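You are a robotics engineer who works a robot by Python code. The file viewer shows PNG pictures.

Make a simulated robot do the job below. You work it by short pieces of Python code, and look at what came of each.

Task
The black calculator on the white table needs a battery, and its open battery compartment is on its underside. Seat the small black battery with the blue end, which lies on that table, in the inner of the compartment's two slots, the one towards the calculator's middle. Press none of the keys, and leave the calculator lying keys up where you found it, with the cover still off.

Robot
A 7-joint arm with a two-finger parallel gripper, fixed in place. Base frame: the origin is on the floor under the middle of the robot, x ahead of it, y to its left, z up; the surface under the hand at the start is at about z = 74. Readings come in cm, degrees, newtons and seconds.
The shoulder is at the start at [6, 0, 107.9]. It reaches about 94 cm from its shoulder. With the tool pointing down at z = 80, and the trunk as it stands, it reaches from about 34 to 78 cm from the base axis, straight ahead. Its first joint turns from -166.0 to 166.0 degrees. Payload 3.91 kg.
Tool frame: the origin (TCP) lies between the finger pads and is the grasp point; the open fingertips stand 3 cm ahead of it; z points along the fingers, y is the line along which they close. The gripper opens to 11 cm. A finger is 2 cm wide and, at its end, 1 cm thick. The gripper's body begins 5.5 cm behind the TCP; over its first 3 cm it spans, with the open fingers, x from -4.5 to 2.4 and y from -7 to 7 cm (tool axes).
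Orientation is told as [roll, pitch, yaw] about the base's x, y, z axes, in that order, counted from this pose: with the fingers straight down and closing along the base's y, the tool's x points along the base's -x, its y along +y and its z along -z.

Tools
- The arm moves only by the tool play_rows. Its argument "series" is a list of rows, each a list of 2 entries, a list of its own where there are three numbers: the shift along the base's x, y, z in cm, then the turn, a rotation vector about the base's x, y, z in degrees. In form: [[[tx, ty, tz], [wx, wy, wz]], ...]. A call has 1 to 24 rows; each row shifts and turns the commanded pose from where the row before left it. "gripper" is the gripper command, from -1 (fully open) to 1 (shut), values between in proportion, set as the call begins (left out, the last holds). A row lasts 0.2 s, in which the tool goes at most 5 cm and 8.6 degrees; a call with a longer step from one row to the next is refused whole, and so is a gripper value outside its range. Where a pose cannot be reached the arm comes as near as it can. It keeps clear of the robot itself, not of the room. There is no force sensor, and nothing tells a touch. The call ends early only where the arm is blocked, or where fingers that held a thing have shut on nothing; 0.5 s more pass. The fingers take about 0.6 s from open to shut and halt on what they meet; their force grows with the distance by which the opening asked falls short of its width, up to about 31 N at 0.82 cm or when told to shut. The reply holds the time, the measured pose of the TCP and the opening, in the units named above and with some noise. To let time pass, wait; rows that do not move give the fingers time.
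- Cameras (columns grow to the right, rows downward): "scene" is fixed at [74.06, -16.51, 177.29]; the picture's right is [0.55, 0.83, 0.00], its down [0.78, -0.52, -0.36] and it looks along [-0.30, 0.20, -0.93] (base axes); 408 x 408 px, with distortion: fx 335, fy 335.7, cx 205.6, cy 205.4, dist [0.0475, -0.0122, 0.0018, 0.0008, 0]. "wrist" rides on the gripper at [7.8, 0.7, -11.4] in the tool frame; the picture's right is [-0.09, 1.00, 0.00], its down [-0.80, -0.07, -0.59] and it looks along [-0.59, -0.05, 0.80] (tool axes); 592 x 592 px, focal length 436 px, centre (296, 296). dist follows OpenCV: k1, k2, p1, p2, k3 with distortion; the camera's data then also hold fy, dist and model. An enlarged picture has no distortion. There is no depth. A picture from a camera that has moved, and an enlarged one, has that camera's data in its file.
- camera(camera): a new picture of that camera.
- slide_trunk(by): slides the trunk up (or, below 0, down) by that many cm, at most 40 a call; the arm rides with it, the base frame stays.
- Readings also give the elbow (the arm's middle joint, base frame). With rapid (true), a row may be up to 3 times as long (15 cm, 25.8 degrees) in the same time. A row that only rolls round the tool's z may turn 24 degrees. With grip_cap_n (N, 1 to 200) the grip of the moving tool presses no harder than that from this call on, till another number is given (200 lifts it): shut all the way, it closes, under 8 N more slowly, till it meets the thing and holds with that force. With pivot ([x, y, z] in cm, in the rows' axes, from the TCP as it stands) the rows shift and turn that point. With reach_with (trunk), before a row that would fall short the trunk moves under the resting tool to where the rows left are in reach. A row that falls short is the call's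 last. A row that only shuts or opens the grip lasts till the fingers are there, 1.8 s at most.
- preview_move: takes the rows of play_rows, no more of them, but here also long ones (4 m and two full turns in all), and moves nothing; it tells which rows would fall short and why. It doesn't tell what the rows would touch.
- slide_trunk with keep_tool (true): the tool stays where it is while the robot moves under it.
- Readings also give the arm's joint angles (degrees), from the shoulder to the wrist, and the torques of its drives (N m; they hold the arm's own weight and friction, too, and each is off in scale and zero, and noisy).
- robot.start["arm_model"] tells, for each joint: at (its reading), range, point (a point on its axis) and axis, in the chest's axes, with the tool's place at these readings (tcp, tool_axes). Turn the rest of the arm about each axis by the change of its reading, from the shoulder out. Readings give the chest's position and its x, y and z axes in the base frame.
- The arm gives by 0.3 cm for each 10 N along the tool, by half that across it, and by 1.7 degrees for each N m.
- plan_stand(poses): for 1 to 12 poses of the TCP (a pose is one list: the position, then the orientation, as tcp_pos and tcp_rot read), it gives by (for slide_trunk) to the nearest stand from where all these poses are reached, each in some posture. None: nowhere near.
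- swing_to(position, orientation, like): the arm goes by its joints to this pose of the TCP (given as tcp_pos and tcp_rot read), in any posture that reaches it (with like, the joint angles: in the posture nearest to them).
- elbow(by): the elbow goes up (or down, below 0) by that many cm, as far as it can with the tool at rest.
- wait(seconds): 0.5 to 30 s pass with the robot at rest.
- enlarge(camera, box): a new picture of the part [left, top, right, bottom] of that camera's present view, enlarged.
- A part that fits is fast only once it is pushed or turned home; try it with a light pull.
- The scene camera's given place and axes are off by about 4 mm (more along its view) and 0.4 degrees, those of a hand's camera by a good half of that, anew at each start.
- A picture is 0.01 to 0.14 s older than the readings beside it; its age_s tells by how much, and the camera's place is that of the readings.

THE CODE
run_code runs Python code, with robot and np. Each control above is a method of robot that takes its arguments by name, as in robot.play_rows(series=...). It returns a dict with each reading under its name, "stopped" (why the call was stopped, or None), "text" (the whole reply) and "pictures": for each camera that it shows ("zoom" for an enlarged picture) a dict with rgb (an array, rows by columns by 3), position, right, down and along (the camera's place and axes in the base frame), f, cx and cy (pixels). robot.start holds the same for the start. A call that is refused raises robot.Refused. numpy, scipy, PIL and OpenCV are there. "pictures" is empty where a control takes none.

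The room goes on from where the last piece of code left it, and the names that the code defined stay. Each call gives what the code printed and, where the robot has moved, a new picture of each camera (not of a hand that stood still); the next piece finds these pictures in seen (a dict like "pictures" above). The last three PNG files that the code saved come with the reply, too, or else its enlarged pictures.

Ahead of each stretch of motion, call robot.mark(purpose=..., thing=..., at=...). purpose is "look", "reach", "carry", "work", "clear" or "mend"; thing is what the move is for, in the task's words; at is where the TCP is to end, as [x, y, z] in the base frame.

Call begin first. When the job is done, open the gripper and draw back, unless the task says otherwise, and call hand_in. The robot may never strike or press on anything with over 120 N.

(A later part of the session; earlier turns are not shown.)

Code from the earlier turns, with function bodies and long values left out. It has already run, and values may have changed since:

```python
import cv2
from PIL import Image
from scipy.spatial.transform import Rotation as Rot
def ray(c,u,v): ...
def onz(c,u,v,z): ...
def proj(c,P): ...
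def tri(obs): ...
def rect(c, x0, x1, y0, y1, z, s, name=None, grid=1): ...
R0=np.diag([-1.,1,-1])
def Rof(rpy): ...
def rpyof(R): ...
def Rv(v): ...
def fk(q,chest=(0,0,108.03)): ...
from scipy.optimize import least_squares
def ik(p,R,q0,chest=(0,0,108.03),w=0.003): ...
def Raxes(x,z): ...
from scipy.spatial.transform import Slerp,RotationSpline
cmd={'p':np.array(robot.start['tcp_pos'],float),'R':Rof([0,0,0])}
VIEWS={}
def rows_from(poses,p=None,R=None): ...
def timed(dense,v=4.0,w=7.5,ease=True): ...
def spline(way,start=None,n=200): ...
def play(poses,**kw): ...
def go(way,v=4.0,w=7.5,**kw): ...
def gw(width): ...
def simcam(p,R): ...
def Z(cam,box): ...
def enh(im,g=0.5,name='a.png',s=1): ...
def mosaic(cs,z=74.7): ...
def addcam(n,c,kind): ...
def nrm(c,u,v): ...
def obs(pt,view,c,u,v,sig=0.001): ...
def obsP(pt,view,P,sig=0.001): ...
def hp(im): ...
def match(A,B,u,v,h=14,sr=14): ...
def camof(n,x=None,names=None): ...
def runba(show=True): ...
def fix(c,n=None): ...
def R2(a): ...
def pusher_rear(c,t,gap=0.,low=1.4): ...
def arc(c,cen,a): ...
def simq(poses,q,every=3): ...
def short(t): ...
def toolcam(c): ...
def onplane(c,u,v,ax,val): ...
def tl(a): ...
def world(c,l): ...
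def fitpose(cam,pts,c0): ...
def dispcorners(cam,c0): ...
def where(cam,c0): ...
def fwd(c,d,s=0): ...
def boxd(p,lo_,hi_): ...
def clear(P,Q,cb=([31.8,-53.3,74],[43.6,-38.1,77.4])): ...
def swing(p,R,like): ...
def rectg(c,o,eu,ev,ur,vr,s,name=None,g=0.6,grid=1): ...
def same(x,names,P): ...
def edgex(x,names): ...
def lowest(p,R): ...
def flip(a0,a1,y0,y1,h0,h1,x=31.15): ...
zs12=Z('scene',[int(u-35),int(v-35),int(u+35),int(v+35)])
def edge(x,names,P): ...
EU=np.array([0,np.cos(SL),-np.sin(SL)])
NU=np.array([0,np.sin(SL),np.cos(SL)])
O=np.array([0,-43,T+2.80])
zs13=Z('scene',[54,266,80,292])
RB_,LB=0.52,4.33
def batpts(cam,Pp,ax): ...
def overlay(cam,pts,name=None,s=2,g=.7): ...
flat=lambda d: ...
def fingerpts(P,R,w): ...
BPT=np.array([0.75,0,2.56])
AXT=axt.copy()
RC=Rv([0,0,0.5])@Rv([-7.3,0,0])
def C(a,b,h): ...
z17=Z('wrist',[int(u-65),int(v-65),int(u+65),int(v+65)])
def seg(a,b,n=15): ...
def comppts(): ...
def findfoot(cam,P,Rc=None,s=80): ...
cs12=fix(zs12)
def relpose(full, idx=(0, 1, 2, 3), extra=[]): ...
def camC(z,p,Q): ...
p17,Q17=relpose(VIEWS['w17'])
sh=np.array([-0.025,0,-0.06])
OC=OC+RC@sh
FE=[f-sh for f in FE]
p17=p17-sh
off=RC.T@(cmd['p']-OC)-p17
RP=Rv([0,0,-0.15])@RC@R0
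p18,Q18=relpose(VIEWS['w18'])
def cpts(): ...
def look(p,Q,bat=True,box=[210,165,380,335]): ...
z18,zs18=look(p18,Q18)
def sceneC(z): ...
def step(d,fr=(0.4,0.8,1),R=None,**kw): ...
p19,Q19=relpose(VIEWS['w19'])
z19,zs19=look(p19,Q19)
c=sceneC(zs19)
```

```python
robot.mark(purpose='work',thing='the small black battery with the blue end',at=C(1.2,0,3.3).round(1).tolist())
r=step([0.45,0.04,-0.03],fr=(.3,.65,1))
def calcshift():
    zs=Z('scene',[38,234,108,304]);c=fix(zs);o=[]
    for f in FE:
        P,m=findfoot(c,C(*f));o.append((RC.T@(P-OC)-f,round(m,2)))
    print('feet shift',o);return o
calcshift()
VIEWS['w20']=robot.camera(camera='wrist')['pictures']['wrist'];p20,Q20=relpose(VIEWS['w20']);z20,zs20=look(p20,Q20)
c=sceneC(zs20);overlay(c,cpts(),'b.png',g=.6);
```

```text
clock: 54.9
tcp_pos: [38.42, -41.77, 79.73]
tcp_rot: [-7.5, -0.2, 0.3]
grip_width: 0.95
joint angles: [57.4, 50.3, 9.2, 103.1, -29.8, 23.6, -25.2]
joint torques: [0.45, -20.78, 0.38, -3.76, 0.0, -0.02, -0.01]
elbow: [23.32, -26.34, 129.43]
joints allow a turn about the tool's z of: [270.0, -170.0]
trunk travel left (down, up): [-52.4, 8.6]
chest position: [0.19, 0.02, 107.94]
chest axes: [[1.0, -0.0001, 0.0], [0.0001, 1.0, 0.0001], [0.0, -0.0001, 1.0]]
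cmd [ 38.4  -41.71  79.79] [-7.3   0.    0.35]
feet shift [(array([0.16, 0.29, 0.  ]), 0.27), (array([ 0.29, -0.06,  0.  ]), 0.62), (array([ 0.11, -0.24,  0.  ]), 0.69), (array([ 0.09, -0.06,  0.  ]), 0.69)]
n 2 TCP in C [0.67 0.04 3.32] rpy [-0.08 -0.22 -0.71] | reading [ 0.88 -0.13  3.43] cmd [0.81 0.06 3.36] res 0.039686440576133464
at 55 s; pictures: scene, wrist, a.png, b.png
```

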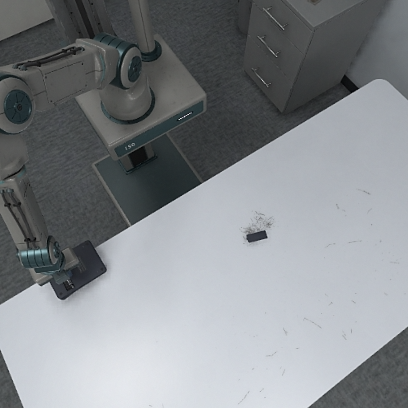

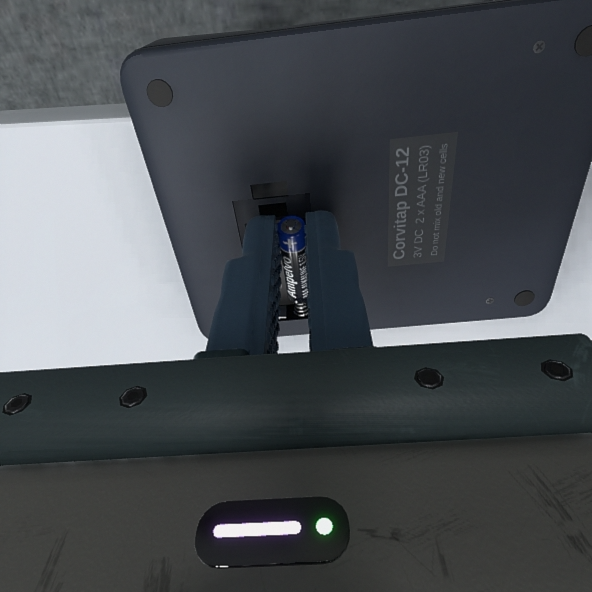

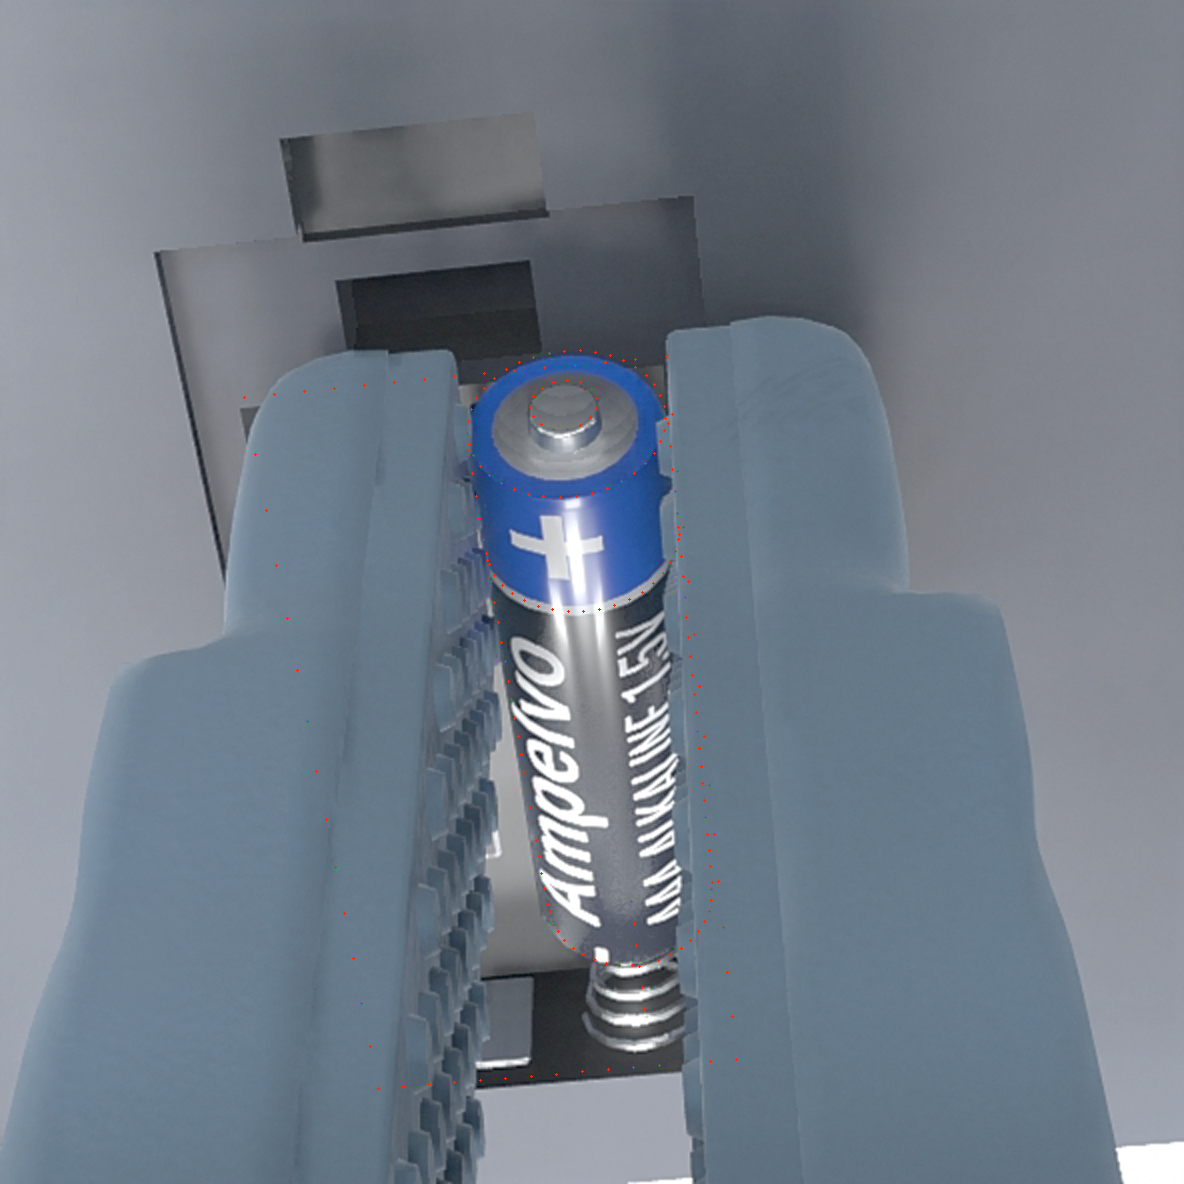

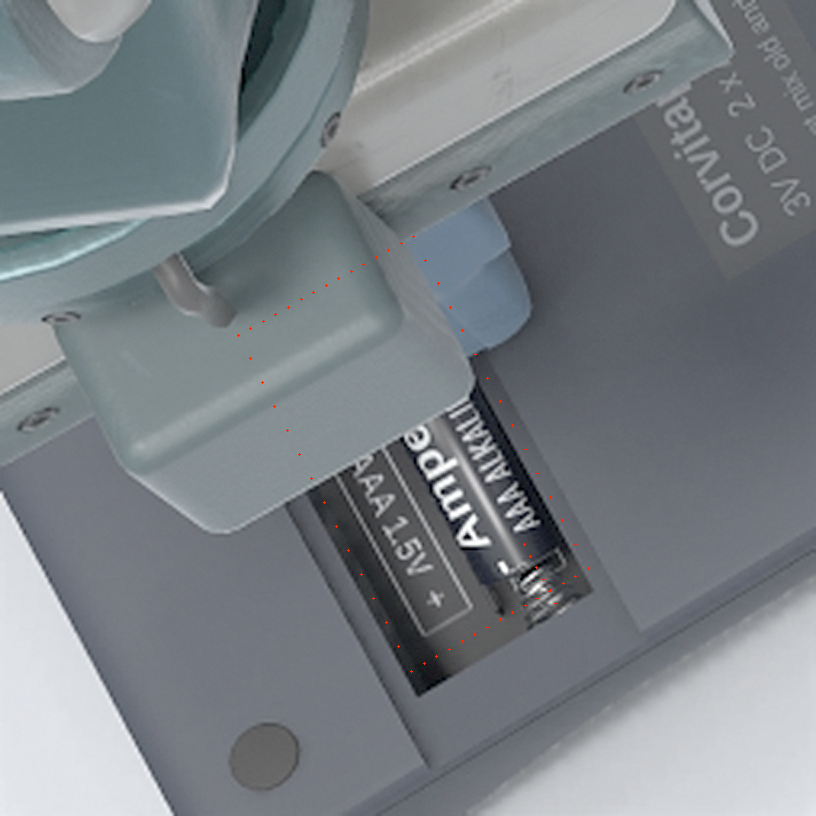

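```python
def updateC(minscore=0.5):
    global OC,RC
    for it in range(2):
        o=calcshift();A=np.array([C(*f) for f,(d,m) in zip(FE,o) if m>minscore]);B=np.array([C(*(f+d)) for f,(d,m) in zip(FE,o) if m>minscore])
        if len(A)<2:print('too few');return
        s=least_squares(lambda x:((A-OC)@Rv([0,0,x[2]]).T+OC+[x[0],x[1],0]-B)[:,:2].ravel(),np.zeros(3));OC=OC+[s.x[0],s.x[1],0];RC=Rv([0,0,s.x[2]])@RC
    print('OC',OC,rpyof(RC@R0))
robot.mark(purpose='clear',thing='the small black battery with the blue end',at=C(1.0,0,5.2).round(1).tolist())
r=step([0,-0.03,0],fr=(1,1),gripper=gw(1.6))
r=step([0,0,1.8],fr=(.35,.8,1))
updateC()
VIEWS['w21']=robot.camera(camera='wrist')['pictures']['wrist'];p21,Q21=relpose(VIEWS['w21']);z21,zs21=look(p21,Q21,False,[210,140,380,310])
def batC(am,th,hm=None,b=0.02):
    t=np.radians(th);ax=np.array([np.cos(t),0,-np.sin(t)]);M=np.array([am,b,-1.12+RB_*np.cos(t) if hm is None else hm]);return M-ax*LB,ax
c=camC(z21,p21,Q21);overlay(c,cpts()+flat(batpts(c,*batC(3.97,16.3))),'a.png',g=.6)
c=sceneC(zs21);overlay(c,cpts()+flat(batpts(c,*batC(3.97,16.3))),'b.png',g=.6);
```

```text
clock: 55.7
tcp_pos: [38.46, -41.79, 79.72]
tcp_rot: [-7.2, 0.2, 0.4]
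grip_width: 1.57
joint angles: [57.5, 50.5, 9.4, 102.7, -29.7, 24.4, -25.4]
joint torques: [1.29, -21.55, 0.86, -3.18, -0.07, 0.12, -0.03]
elbow: [23.66, -26.3, 129.39]
joints allow a turn about the tool's z of: [270.0, -170.0]
trunk travel left (down, up): [-52.4, 8.6]
chest position: [0.2, 0.02, 107.94]
chest axes: [[1.0, 0.0, -0.0001], [0.0, 1.0, 0.0001], [0.0001, -0.0001, 1.0]]
cmd [ 38.4  -41.74  79.79] [-7.3   0.    0.35]
clock: 56.7
tcp_pos: [38.3, -41.31, 81.45]
tcp_rot: [-7.2, 0.2, 0.5]
grip_width: 1.57
joint angles: [57.9, 48.1, 10.1, 104.0, -29.1, 25.7, -25.9]
joint torques: [1.33, -21.24, 0.94, -3.97, 0.07, 0.23, -0.18]
elbow: [22.75, -25.64, 130.43]
joints allow a turn about the tool's z of: [270.0, -170.0]
trunk travel left (down, up): [-52.4, 8.6]
chest position: [0.19, 0.02, 107.94]
chest axes: [[1.0, 0.0, 0.0], [0.0, 1.0, 0.0001], [0.0, -0.0001, 1.0]]
cmd [ 38.4  -41.51  81.57] [-7.3   0.    0.35]
feet shift [(array([-0.3 ,  0.29,  0.  ]), 0.24), (array([ 0.29, -0.04, -0.  ]), 0.43), (array([ 0.11, -0.28, -0.  ]), 0.69), (array([ 0.06, -0.04, -0.  ]), 0.67)]
feet shift [(array([-0.21, -0.25,  0.  ]), 0.1), (array([ 0.01, -0.01,  0.  ]), 0.69), (array([ 0.01, -0.01,  0.  ]), 0.68), (array([-0.01, -0.  ,  0.  ]), 0.68)]
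OC [ 37.92 -42.36  76.46] [-7.3   0.    1.99]
n 3 TCP in C [0.53 0.18 5.17] rpy [ 0.26  0.37 -1.19] | reading [0.52 0.23 5.3 ] cmd [0.5  0.17 5.18] res 0.32831349355058137
at 57 s; pictures: scene, wrist, a.png, b.png
```

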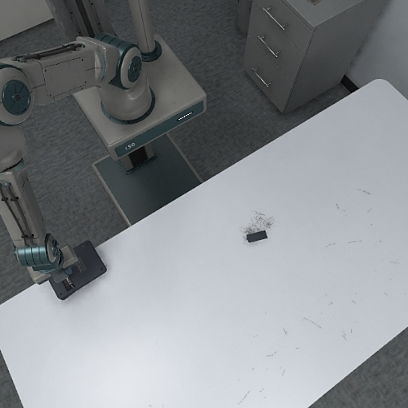

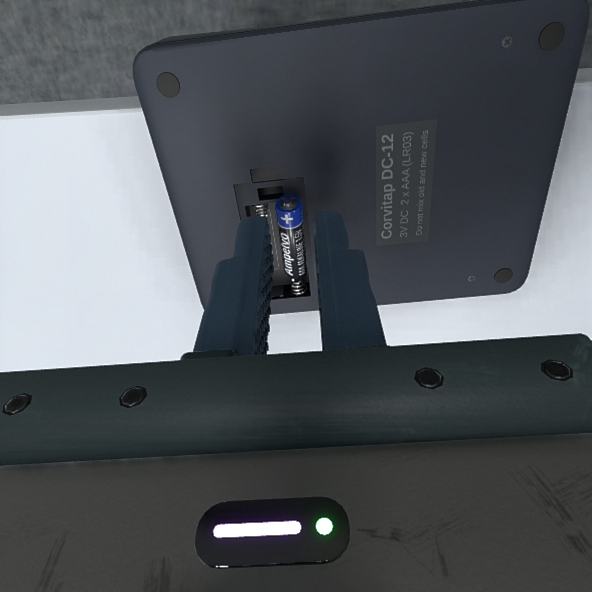

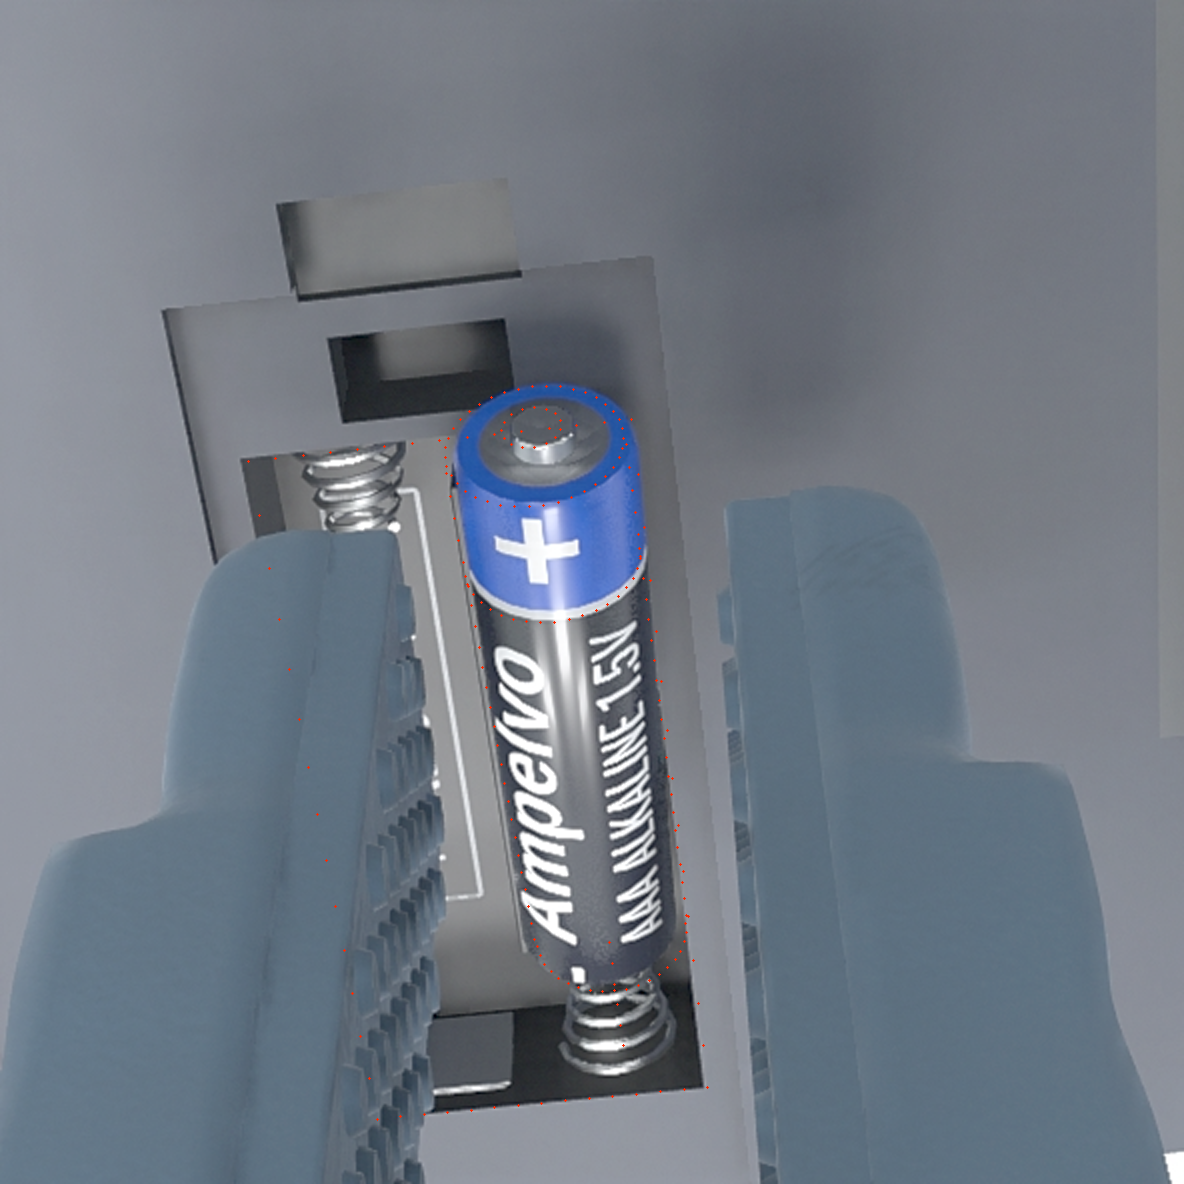

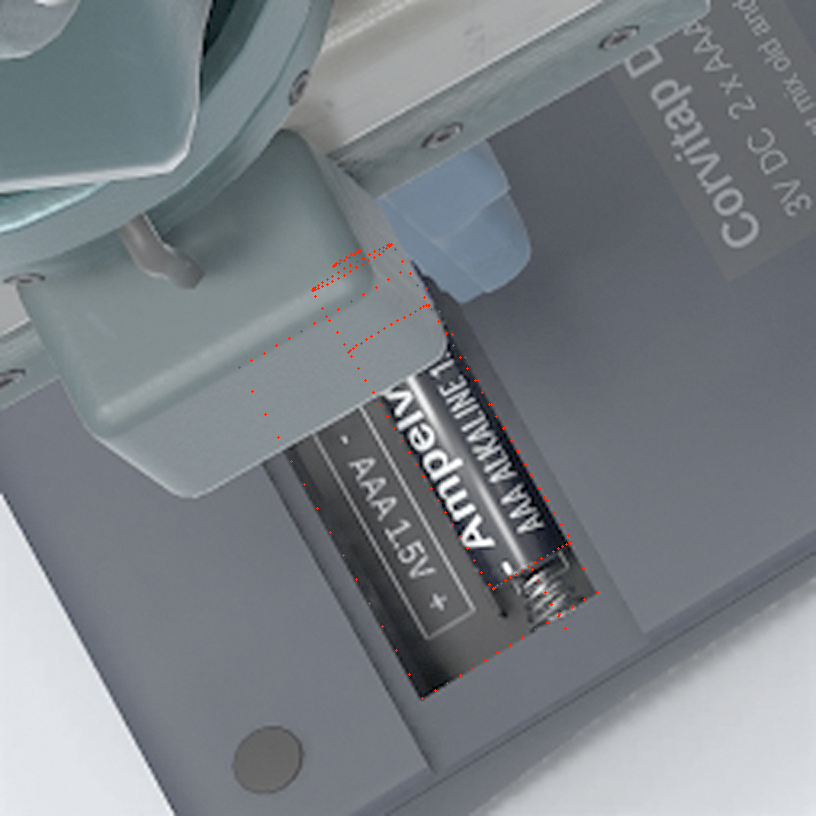

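```python
def QS(phi): return Rv([0,phi,0])@Raxes([0,1,0],[0,0,-1])
def NF(p,Q,w): return p+Q@[0,-w/2,3],p+Q@[0,w/2,3]
pre=np.array([3.50,-0.55,3.07]);print(NF(pre,QS(14),7.0),NF(pre,QS(14),6.05))
robot.mark(purpose='reach',thing='the small black battery with the blue end',at=C(*pre).round(1).tolist())
Qm=Slerp([0,1],Rot.from_matrix([cmd['R'],RC@QS(14)]))(0.5).as_matrix()
way=[(C(2.0,-0.2,5.7),Qm),(C(*(pre+[0,0,1.5])),RC@QS(14))]
poses=timed(spline(way),v=2,w=8.3);print(len(poses),robot.preview_move(series=rows_from(poses+[(C(*pre),RC@QS(14))]))['text'])
print([round(min((RC.T@(p+Q@[sx,sy*4.5,3]-OC))[2] for sx in(-1,1) for sy in(-1,1)),2) for p,Q in poses])
r=play(poses,gripper=gw(7.0))
VIEWS['w22']=robot.camera(camera='wrist')['pictures']['wrist'];p22,Q22=relpose(VIEWS['w22'])
z22=Z('wrist',[160,80,420,340]);c=camC(z22,p22,Q22);overlay(c,cpts()+flat(batpts(c,*batC(3.95,16.4)))+seg((5.73,-3,-.3),(5.73,4,-.3)),'a.png',g=.6);print(NF(p22,Q22,r['grip_width']))
```

```text
(array([-0.62, -0.55,  1.01]), array([ 6.17, -0.55, -0.69])) (array([-0.16, -0.55,  0.89]), array([ 5.71, -0.55, -0.57]))
13 every row is in reach
[np.float64(2.22), np.float64(2.29), np.float64(2.33), np.float64(2.32), np.float64(2.26), np.float64(2.18), np.float64(2.06), np.float64(1.88), np.float64(1.63), np.float64(1.33), np.float64(0.99), np.float64(0.71), np.float64(0.57)]
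clock: 59.8
tcp_pos: [41.5, -42.19, 81.1]
tcp_rot: [-14.0, -7.3, -88.2]
grip_width: 7.03
joint angles: [33.2, 55.6, -16.4, 90.3, -2.5, 40.3, 47.8]
joint torques: [1.12, -23.18, -2.92, -3.97, -0.03, 0.31, -0.02]
elbow: [33.55, -19.3, 126.09]
joints allow a turn about the tool's z of: [170.0, -260.0]
trunk travel left (down, up): [-52.4, 8.6]
chest position: [-0.05, -0.08, 107.87]
chest axes: [[1.0, 0.0, 0.0], [0.0, 1.0, 0.0002], [0.0, -0.0002, 1.0]]
cmd [ 41.42 -42.2   81.06] [-14.    -7.3  -88.01]
n 1 TCP in C [ 3.68 -0.62  4.55] rpy [-14.19   0.15 -89.99] | reading [ 3.6  -0.64  4.58] cmd [ 3.5  -0.55  4.57] res 0.002543339352143903
(array([-0.46, -0.61,  2.5 ]), array([ 6.35, -0.61,  0.78]))
at 60 s; pictures: scene, wrist, a.png
```

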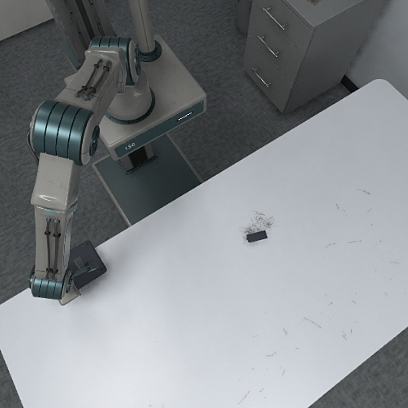

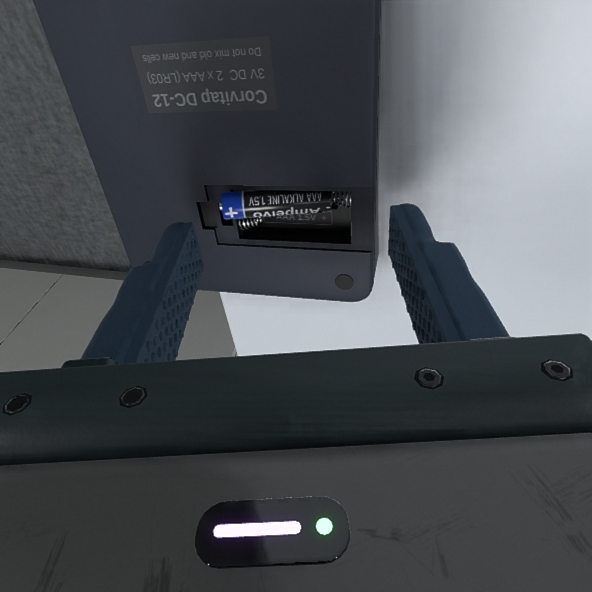

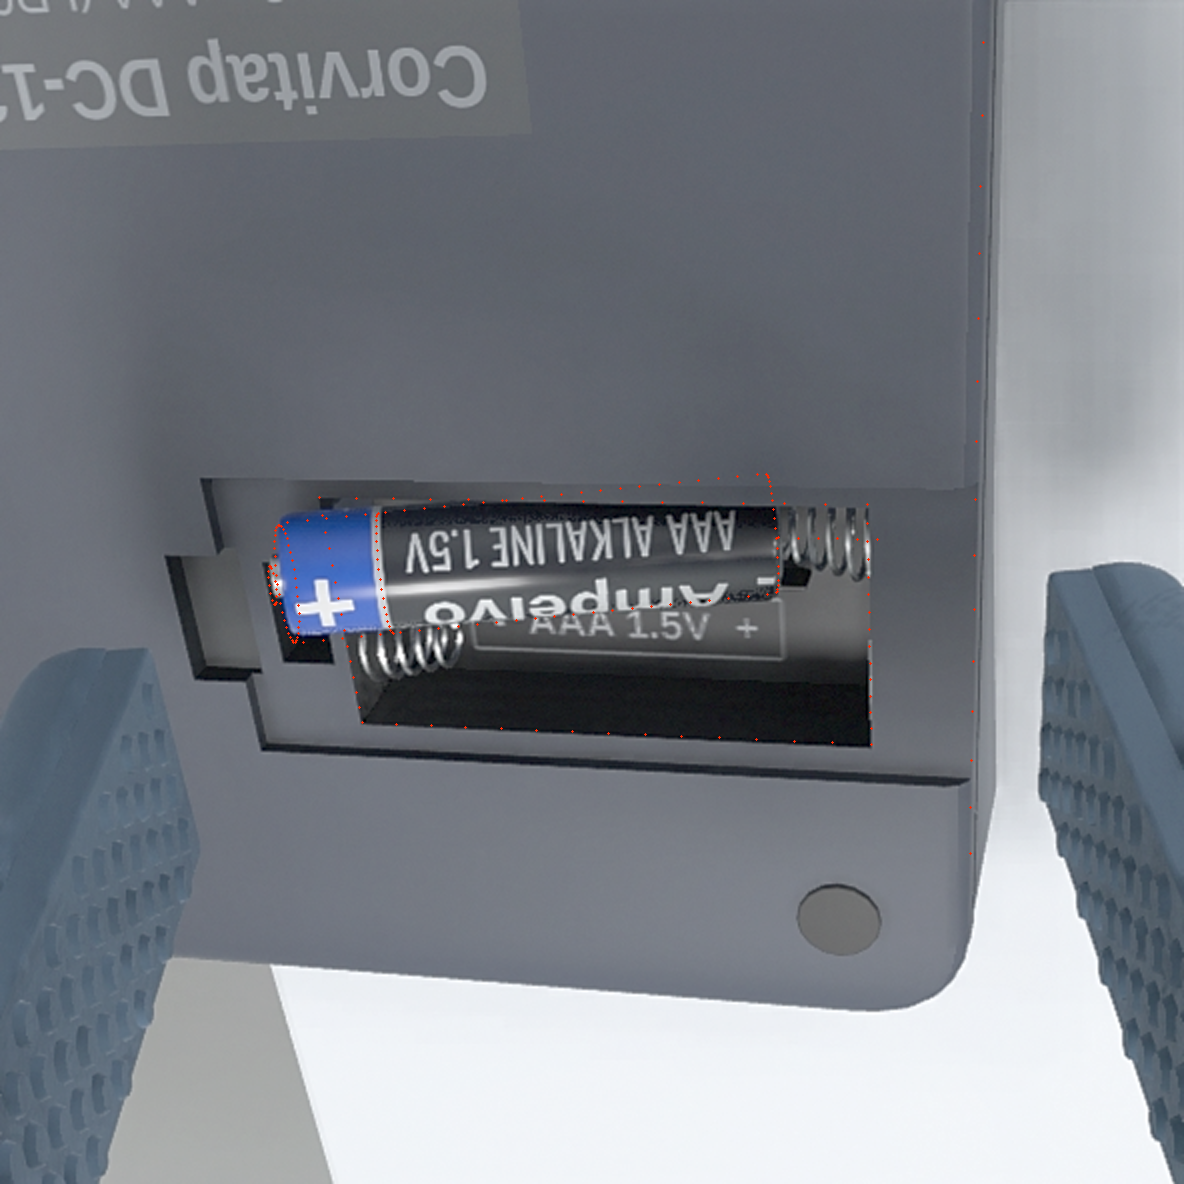

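```python
def patch(c,P,half,s=50): return rectg(c,P,[0,1,0],[1,0,0],(-half,half),(-half,half),s,g=1,grid=0).astype('f4').mean(2)
def bp(g): return cv2.GaussianBlur(np.log(g+8),(0,0),1.5)-cv2.GaussianBlur(np.log(g+8),(0,0),7)
cref=camC(VIEWS['w21'],p21,Q21)
REFS=[(np.array(P),bp(patch(cref,P,0.8))) for P in [(-1.8,4.4,0.2),(1.5,4.4,0.2),(0,5.0,0.2)]]
def solve(full,ob,p0,Q0):
    tc=toolcam(full)
    def f(x):
        Q=Rv(x[3:])@Q0;return np.r_[np.concatenate([(proj(tc,Q.T@(np.array(a)-p0-x[:3]))-b)/0.3 for a,b in ob]),x[:3]/0.5,x[3:]/0.5]
    s=least_squares(f,np.zeros(6),loss='soft_l1');return p0+s.x[:3],Rv(s.x[3:])@Q0,np.abs(s.fun[:-6]).max()*.3
def track(p0,Q0,extra=[],w=None):
    full=robot.camera(camera='wrist')['pictures']['wrist'];z=Z('wrist',[80,0,440,360]);p,Q=p0,Q0
    for sr in (0.6,0.16):
        c=camC(z,p,Q);cf=camC(full,p,Q);ob=list(extra);sc_=[]
        for P,t in REFS:
            h=t.shape[0]/100;im=bp(patch(c,P,h+sr));m=cv2.matchTemplate(im,t,cv2.TM_CCOEFF_NORMED);_,mx,_,(a,b)=cv2.minMaxLoc(m);sc_.append(round(mx,2))
            if mx>0.55 and 0<a<m.shape[1]-1 and 0<b<m.shape[0]-1:
                da=.5*(m[b,a-1]-m[b,a+1])/(m[b,a-1]-2*m[b,a]+m[b,a+1]);db=.5*(m[b-1,a]-m[b+1,a])/(m[b-1,a]-2*m[b,a]+m[b+1,a])
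                ob.append((P,proj(cf,P+[(b+db)/50-sr,(a+da)/50-sr,0])))
        p,Q,e=solve(full,ob,p0,Q0)
    print('track',sc_,'TCP',p,'rpy',rpyof(Q),'res %.2f'%e,'N,F',NF(p,Q,w or r['grip_width']));return p,Q
c=camC(z22,p22,Q22);cf=camC(VIEWS['w22'],p22,Q22)
ex=[(P,proj(cf,onplane(c,u/2-.25,v/2-.25,2,P[2]))) for P,(u,v) in [((0,.57,0),(319,497)),((0,-1.71,0),(362,722)),((4.87,-1.71,0),(871,746)),((4.87,.57,0),(869,507)),(FE[1],(839,920))]]
p22,Q22=track(p22,Q22,ex);c=camC(z22,p22,Q22)
REFS+=[(np.array(P,float),bp(patch(c,P,h))) for P,h in [(FE[1],0.56),((4.87,-1.62,0),0.26),((5.4,-2.0,0.1),0.26)]]
r=step(np.array([3.45,-0.55,3.07])-p22,fr=(.3,.7,.92,1))
p23,Q23=track(np.array([3.45,-0.55,3.07]),Q22)
def look2(p,Q,bat=None,name='a.png',box=[160,120,420,380]):
    z=Z('wrist',box);c=camC(z,p,Q);im=overlay(c,cpts()+(flat(batpts(c,*bat)) if bat else []),None,g=.6);Image.fromarray(im[200:900]).save(name);return z,c
z23,c=look2(p23,Q23,batC(3.95,16.4))
```

```text
track [0.96, 0.97, 0.94] TCP [ 3.67 -0.63  4.54] rpy [-14.13   0.18 -89.6 ] res 0.41 N,F (array([-0.47, -0.65,  2.49]), array([ 6.35, -0.6 ,  0.77]))
clock: 60.8
tcp_pos: [41.14, -42.55, 79.56]
tcp_rot: [-14.0, -7.3, -88.2]
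grip_width: 7.03
joint angles: [33.7, 57.2, -16.2, 89.8, -2.4, 39.1, 47.7]
joint torques: [1.42, -22.3, -2.7, -4.08, -0.14, 0.4, -0.13]
elbow: [33.45, -19.56, 125.37]
joints allow a turn about the tool's z of: [170.0, -260.0]
trunk travel left (down, up): [-52.4, 8.6]
chest position: [-0.04, -0.07, 107.87]
chest axes: [[1.0, 0.0, -0.0001], [0.0, 1.0, 0.0001], [0.0001, -0.0001, 1.0]]
cmd [ 41.2  -42.32  79.59] [-14.    -7.3  -88.01]
track [0.97, 0.98, 0.94, 0.99, 0.99, 0.98] TCP [ 3.33 -0.64  3.15] rpy [-14.22   0.26 -89.71] res 0.17 N,F (array([-0.82, -0.65,  1.1 ]), array([ 6.  , -0.61, -0.62]))
at 61 s; pictures: scene, wrist, a.png
```

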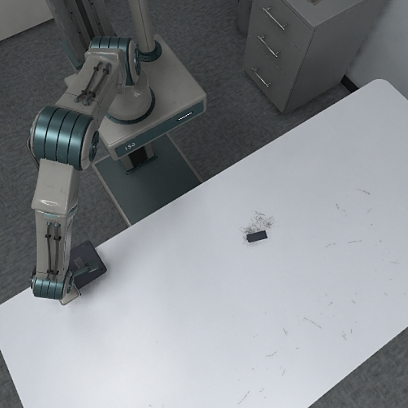

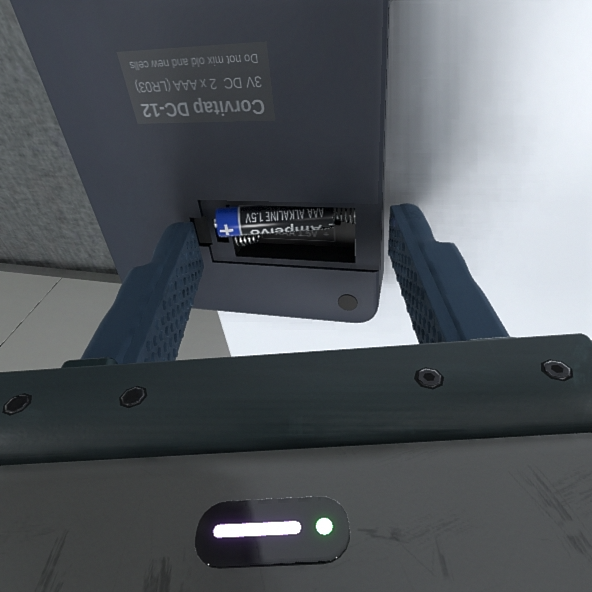

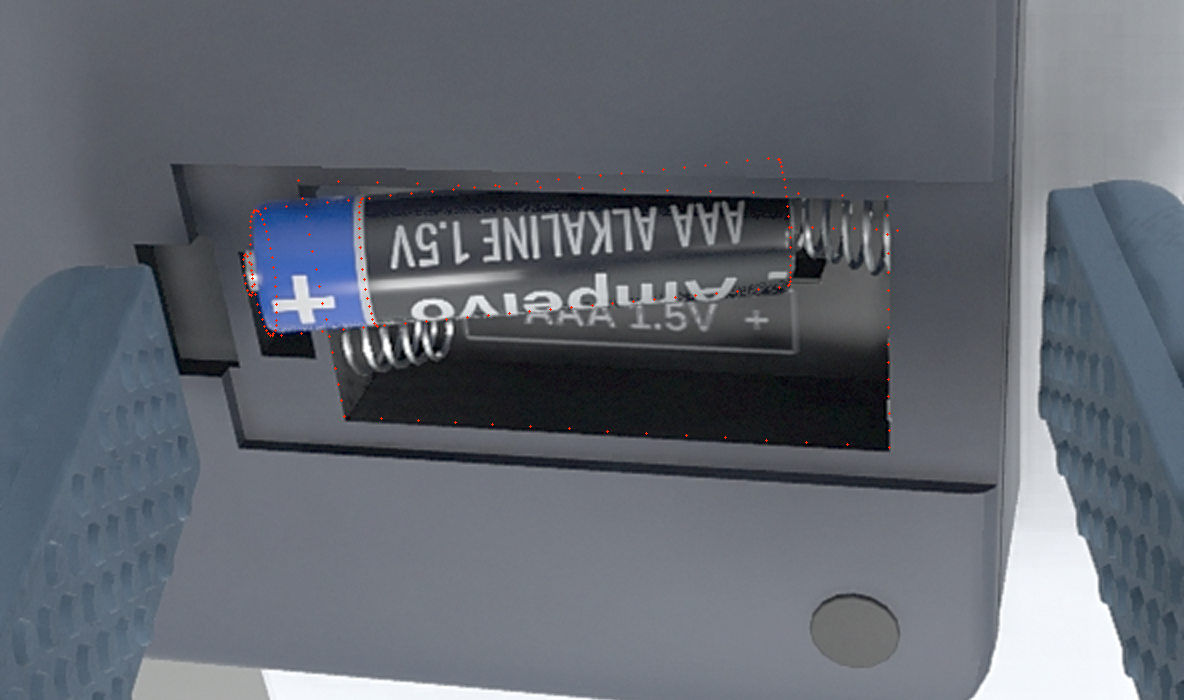

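```python
robot.mark(purpose='work',thing='the small black battery with the blue end',at=C(3.1,-0.55,2.7).round(1).tolist())
r=step([0.08,0.1,-0.13],fr=(.6,1),gripper=gw(6.3),grip_cap_n=10)
p24,Q24=track(p23+[0.08,.1,-.13],Q23);z24,c=look2(p24,Q24)
```

```text
clock: 61.7
tcp_pos: [41.38, -42.3, 79.44]
tcp_rot: [-14.0, -7.3, -88.1]
grip_width: 6.26
joint angles: [33.4, 57.3, -16.2, 89.8, -2.3, 39.0, 47.8]
joint torques: [1.24, -21.98, -3.08, -3.9, -0.05, 0.26, -0.04]
elbow: [33.72, -19.59, 125.25]
joints allow a turn about the tool's z of: [170.0, -260.0]
trunk travel left (down, up): [-52.4, 8.6]
chest position: [-0.05, -0.06, 107.87]
chest axes: [[1.0, 0.0, 0.0], [0.0, 1.0, 0.0], [0.0, 0.0, 1.0]]
cmd [ 41.28 -42.24  79.45] [-14.    -7.3  -88.01]
track [0.97, 0.97, 0.94, 0.98, 0.99, 0.99] TCP [ 3.53 -0.48  3.03] rpy [-14.29   0.28 -89.57] res 0.26 N,F (array([-0.24, -0.5 ,  0.89]), array([ 5.82, -0.44, -0.65]))
at 62 s; pictures: scene, wrist, a.png
```

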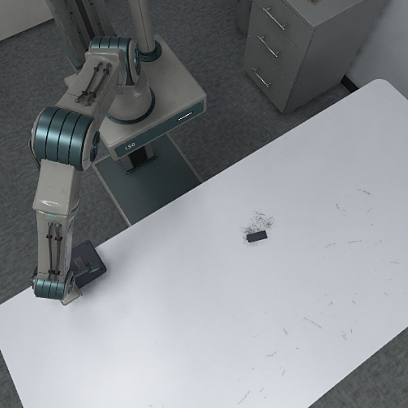

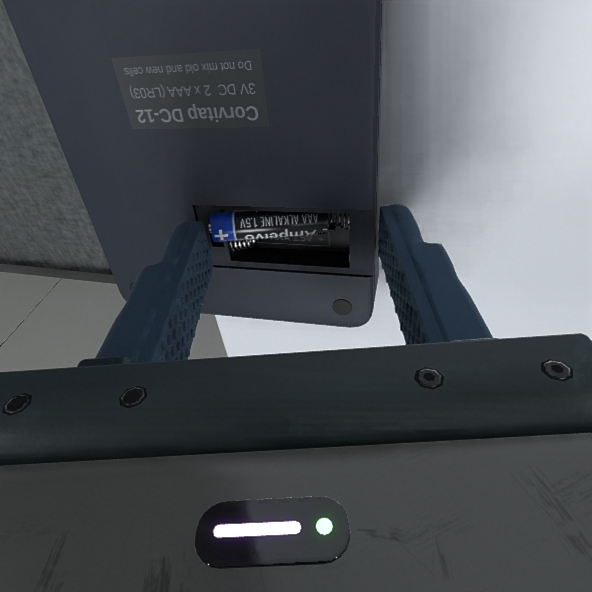

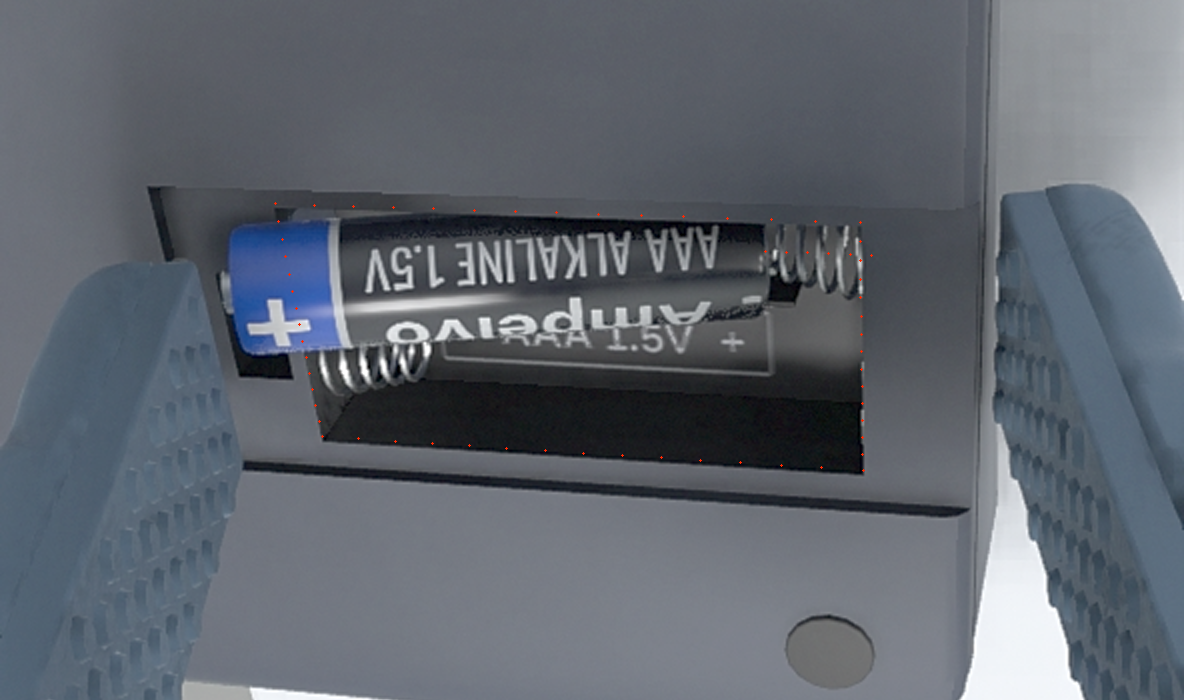

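```python
r=step([0,0,0],fr=(1,1,1),gripper=gw(5.2),grip_cap_n=10)
p25,Q25=track(p24+[0.28,0,0],Q24);z25,c=look2(p25,Q25,batC(4.5,14.5))
```

```text
clock: 63.0
tcp_pos: [41.41, -42.32, 79.45]
tcp_rot: [-14.1, -7.3, -88.2]
grip_width: 5.25
joint angles: [33.4, 57.4, -16.2, 89.7, -2.3, 39.2, 47.8]
joint torques: [0.91, -22.31, -3.14, -3.9, -0.12, 0.26, -0.08]
elbow: [34.12, -19.55, 125.14]
joints allow a turn about the tool's z of: [170.0, -260.0]
trunk travel left (down, up): [-52.4, 8.6]
chest position: [-0.04, -0.07, 107.87]
chest axes: [[1.0, 0.0, -0.0001], [0.0, 1.0, 0.0001], [0.0001, -0.0001, 1.0]]
cmd [ 41.28 -42.24  79.45] [-14.    -7.3  -88.01]
track [0.97, 0.97, 0.94, 0.98, 0.99, 0.98] TCP [ 4.07 -0.49  3.05] rpy [-14.24   0.33 -88.54] res 1.62 N,F (array([ 0.79, -0.56,  0.78]), array([ 5.88, -0.43, -0.51]))
at 63 s; pictures: scene, wrist, a.png
```

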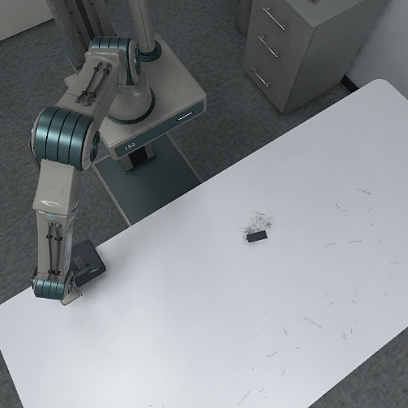

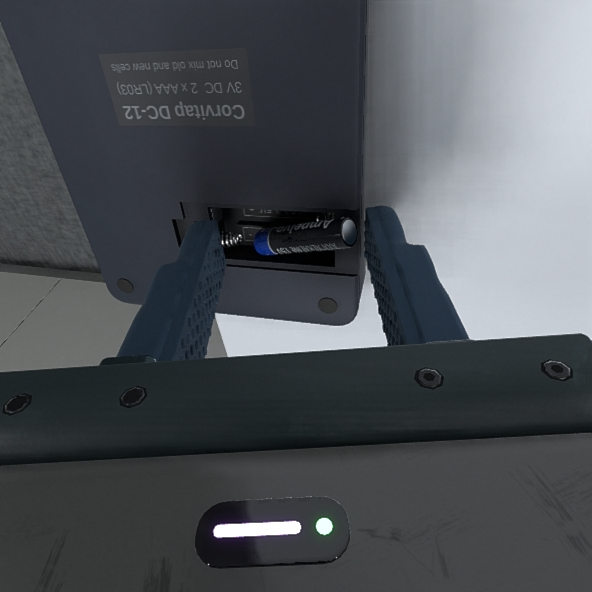

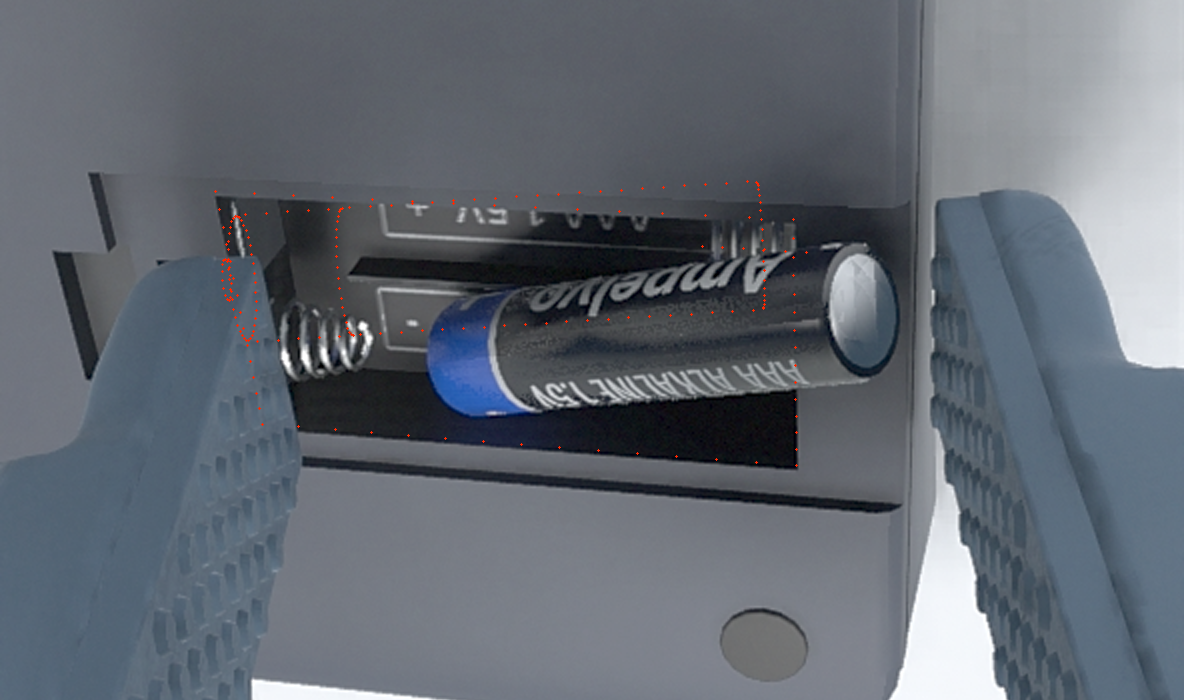

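```python
p25,Q25=track(p25,Q25);p25,Q25=track(p25,Q25)
z26=Z('wrist',[235,170,375,310]);c=camC(z26,p25,Q25)
def fitbat(cs,x0,prior=None):
    # cs: list of (cam, dict of picked pixels); 'M','P' face centres, 'sil' silhouette points
    def un(x):
        ax=np.array([np.cos(x[3])*np.cos(x[4]),np.cos(x[3])*np.sin(x[4]),np.sin(x[3])]);return x[:3],ax
    def f(x):
        P,ax=un(x);e=[]
        for cam,d in cs:
            if 'M' in d:
                p,dd=ray(cam,*d['M']);e+=list(np.cross(P+ax*LB-p,dd))
            if 'P' in d:
                p,dd=ray(cam,*d['P']);e+=list(np.cross(P-p,dd))
            for uv in d.get('sil',[]):
                p,dd=ray(cam,*uv);n=np.cross(ax,dd);e.append(abs((P-p)@n)/np.linalg.norm(n)-RB_)
        if prior:e+=list(prior(P,ax))
        return np.array(e)
    s=least_squares(f,x0);P,ax=un(s.x);print('P',P,'M',P+ax*LB,'elev,yaw',np.degrees(s.x[3:]),'res',np.abs(s.fun).max());return P,ax
c25=camC(z25,p25,Q25);cv=lambda u,v:(u/2,(v+200)/2)
Pb,axb=fitbat([(c25,dict(M=cv(862,312),sil=[cv(510,287),cv(780,250),cv(520,414),cv(820,386)]))],[1.5,-1.1,-.6,.35,.15],lambda P,ax:[P[2]-(-1.12+RB_*np.sqrt(1-ax[2]**2))])
overlay(c,cpts()+flat(batpts(c,Pb,axb)),'a.png',g=.55)
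im=np.vstack([rectg(camC(z,p,Q),[0,0.02,0],[1,0,0],[0,0,1],(-1.2,6.3),(2,-1.5),150,g=.55) for z,p,Q in [(z23,p23,Q23),(z24,p24,Q24)]]);Image.fromarray(im).save('b.png')
```

```text
track [0.98, 0.98, 0.94, 0.98, 0.99, 0.97] TCP [ 4.07 -0.49  3.05] rpy [-14.19   0.3  -88.5 ] res 1.51 N,F (array([ 0.79, -0.56,  0.78]), array([ 5.88, -0.42, -0.5 ]))
track [0.98, 0.98, 0.94, 0.98, 0.99, 0.98] TCP [ 4.06 -0.49  3.03] rpy [-14.22   0.21 -88.54] res 0.32 N,F (array([ 0.78, -0.57,  0.77]), array([ 5.86, -0.43, -0.52]))
P [ 1.79 -1.23 -0.63] M [5.53 0.3  0.92] elev,yaw [20.94 22.3 ] res 0.02953261088453718
at 63 s; pictures: a.png, b.png
```

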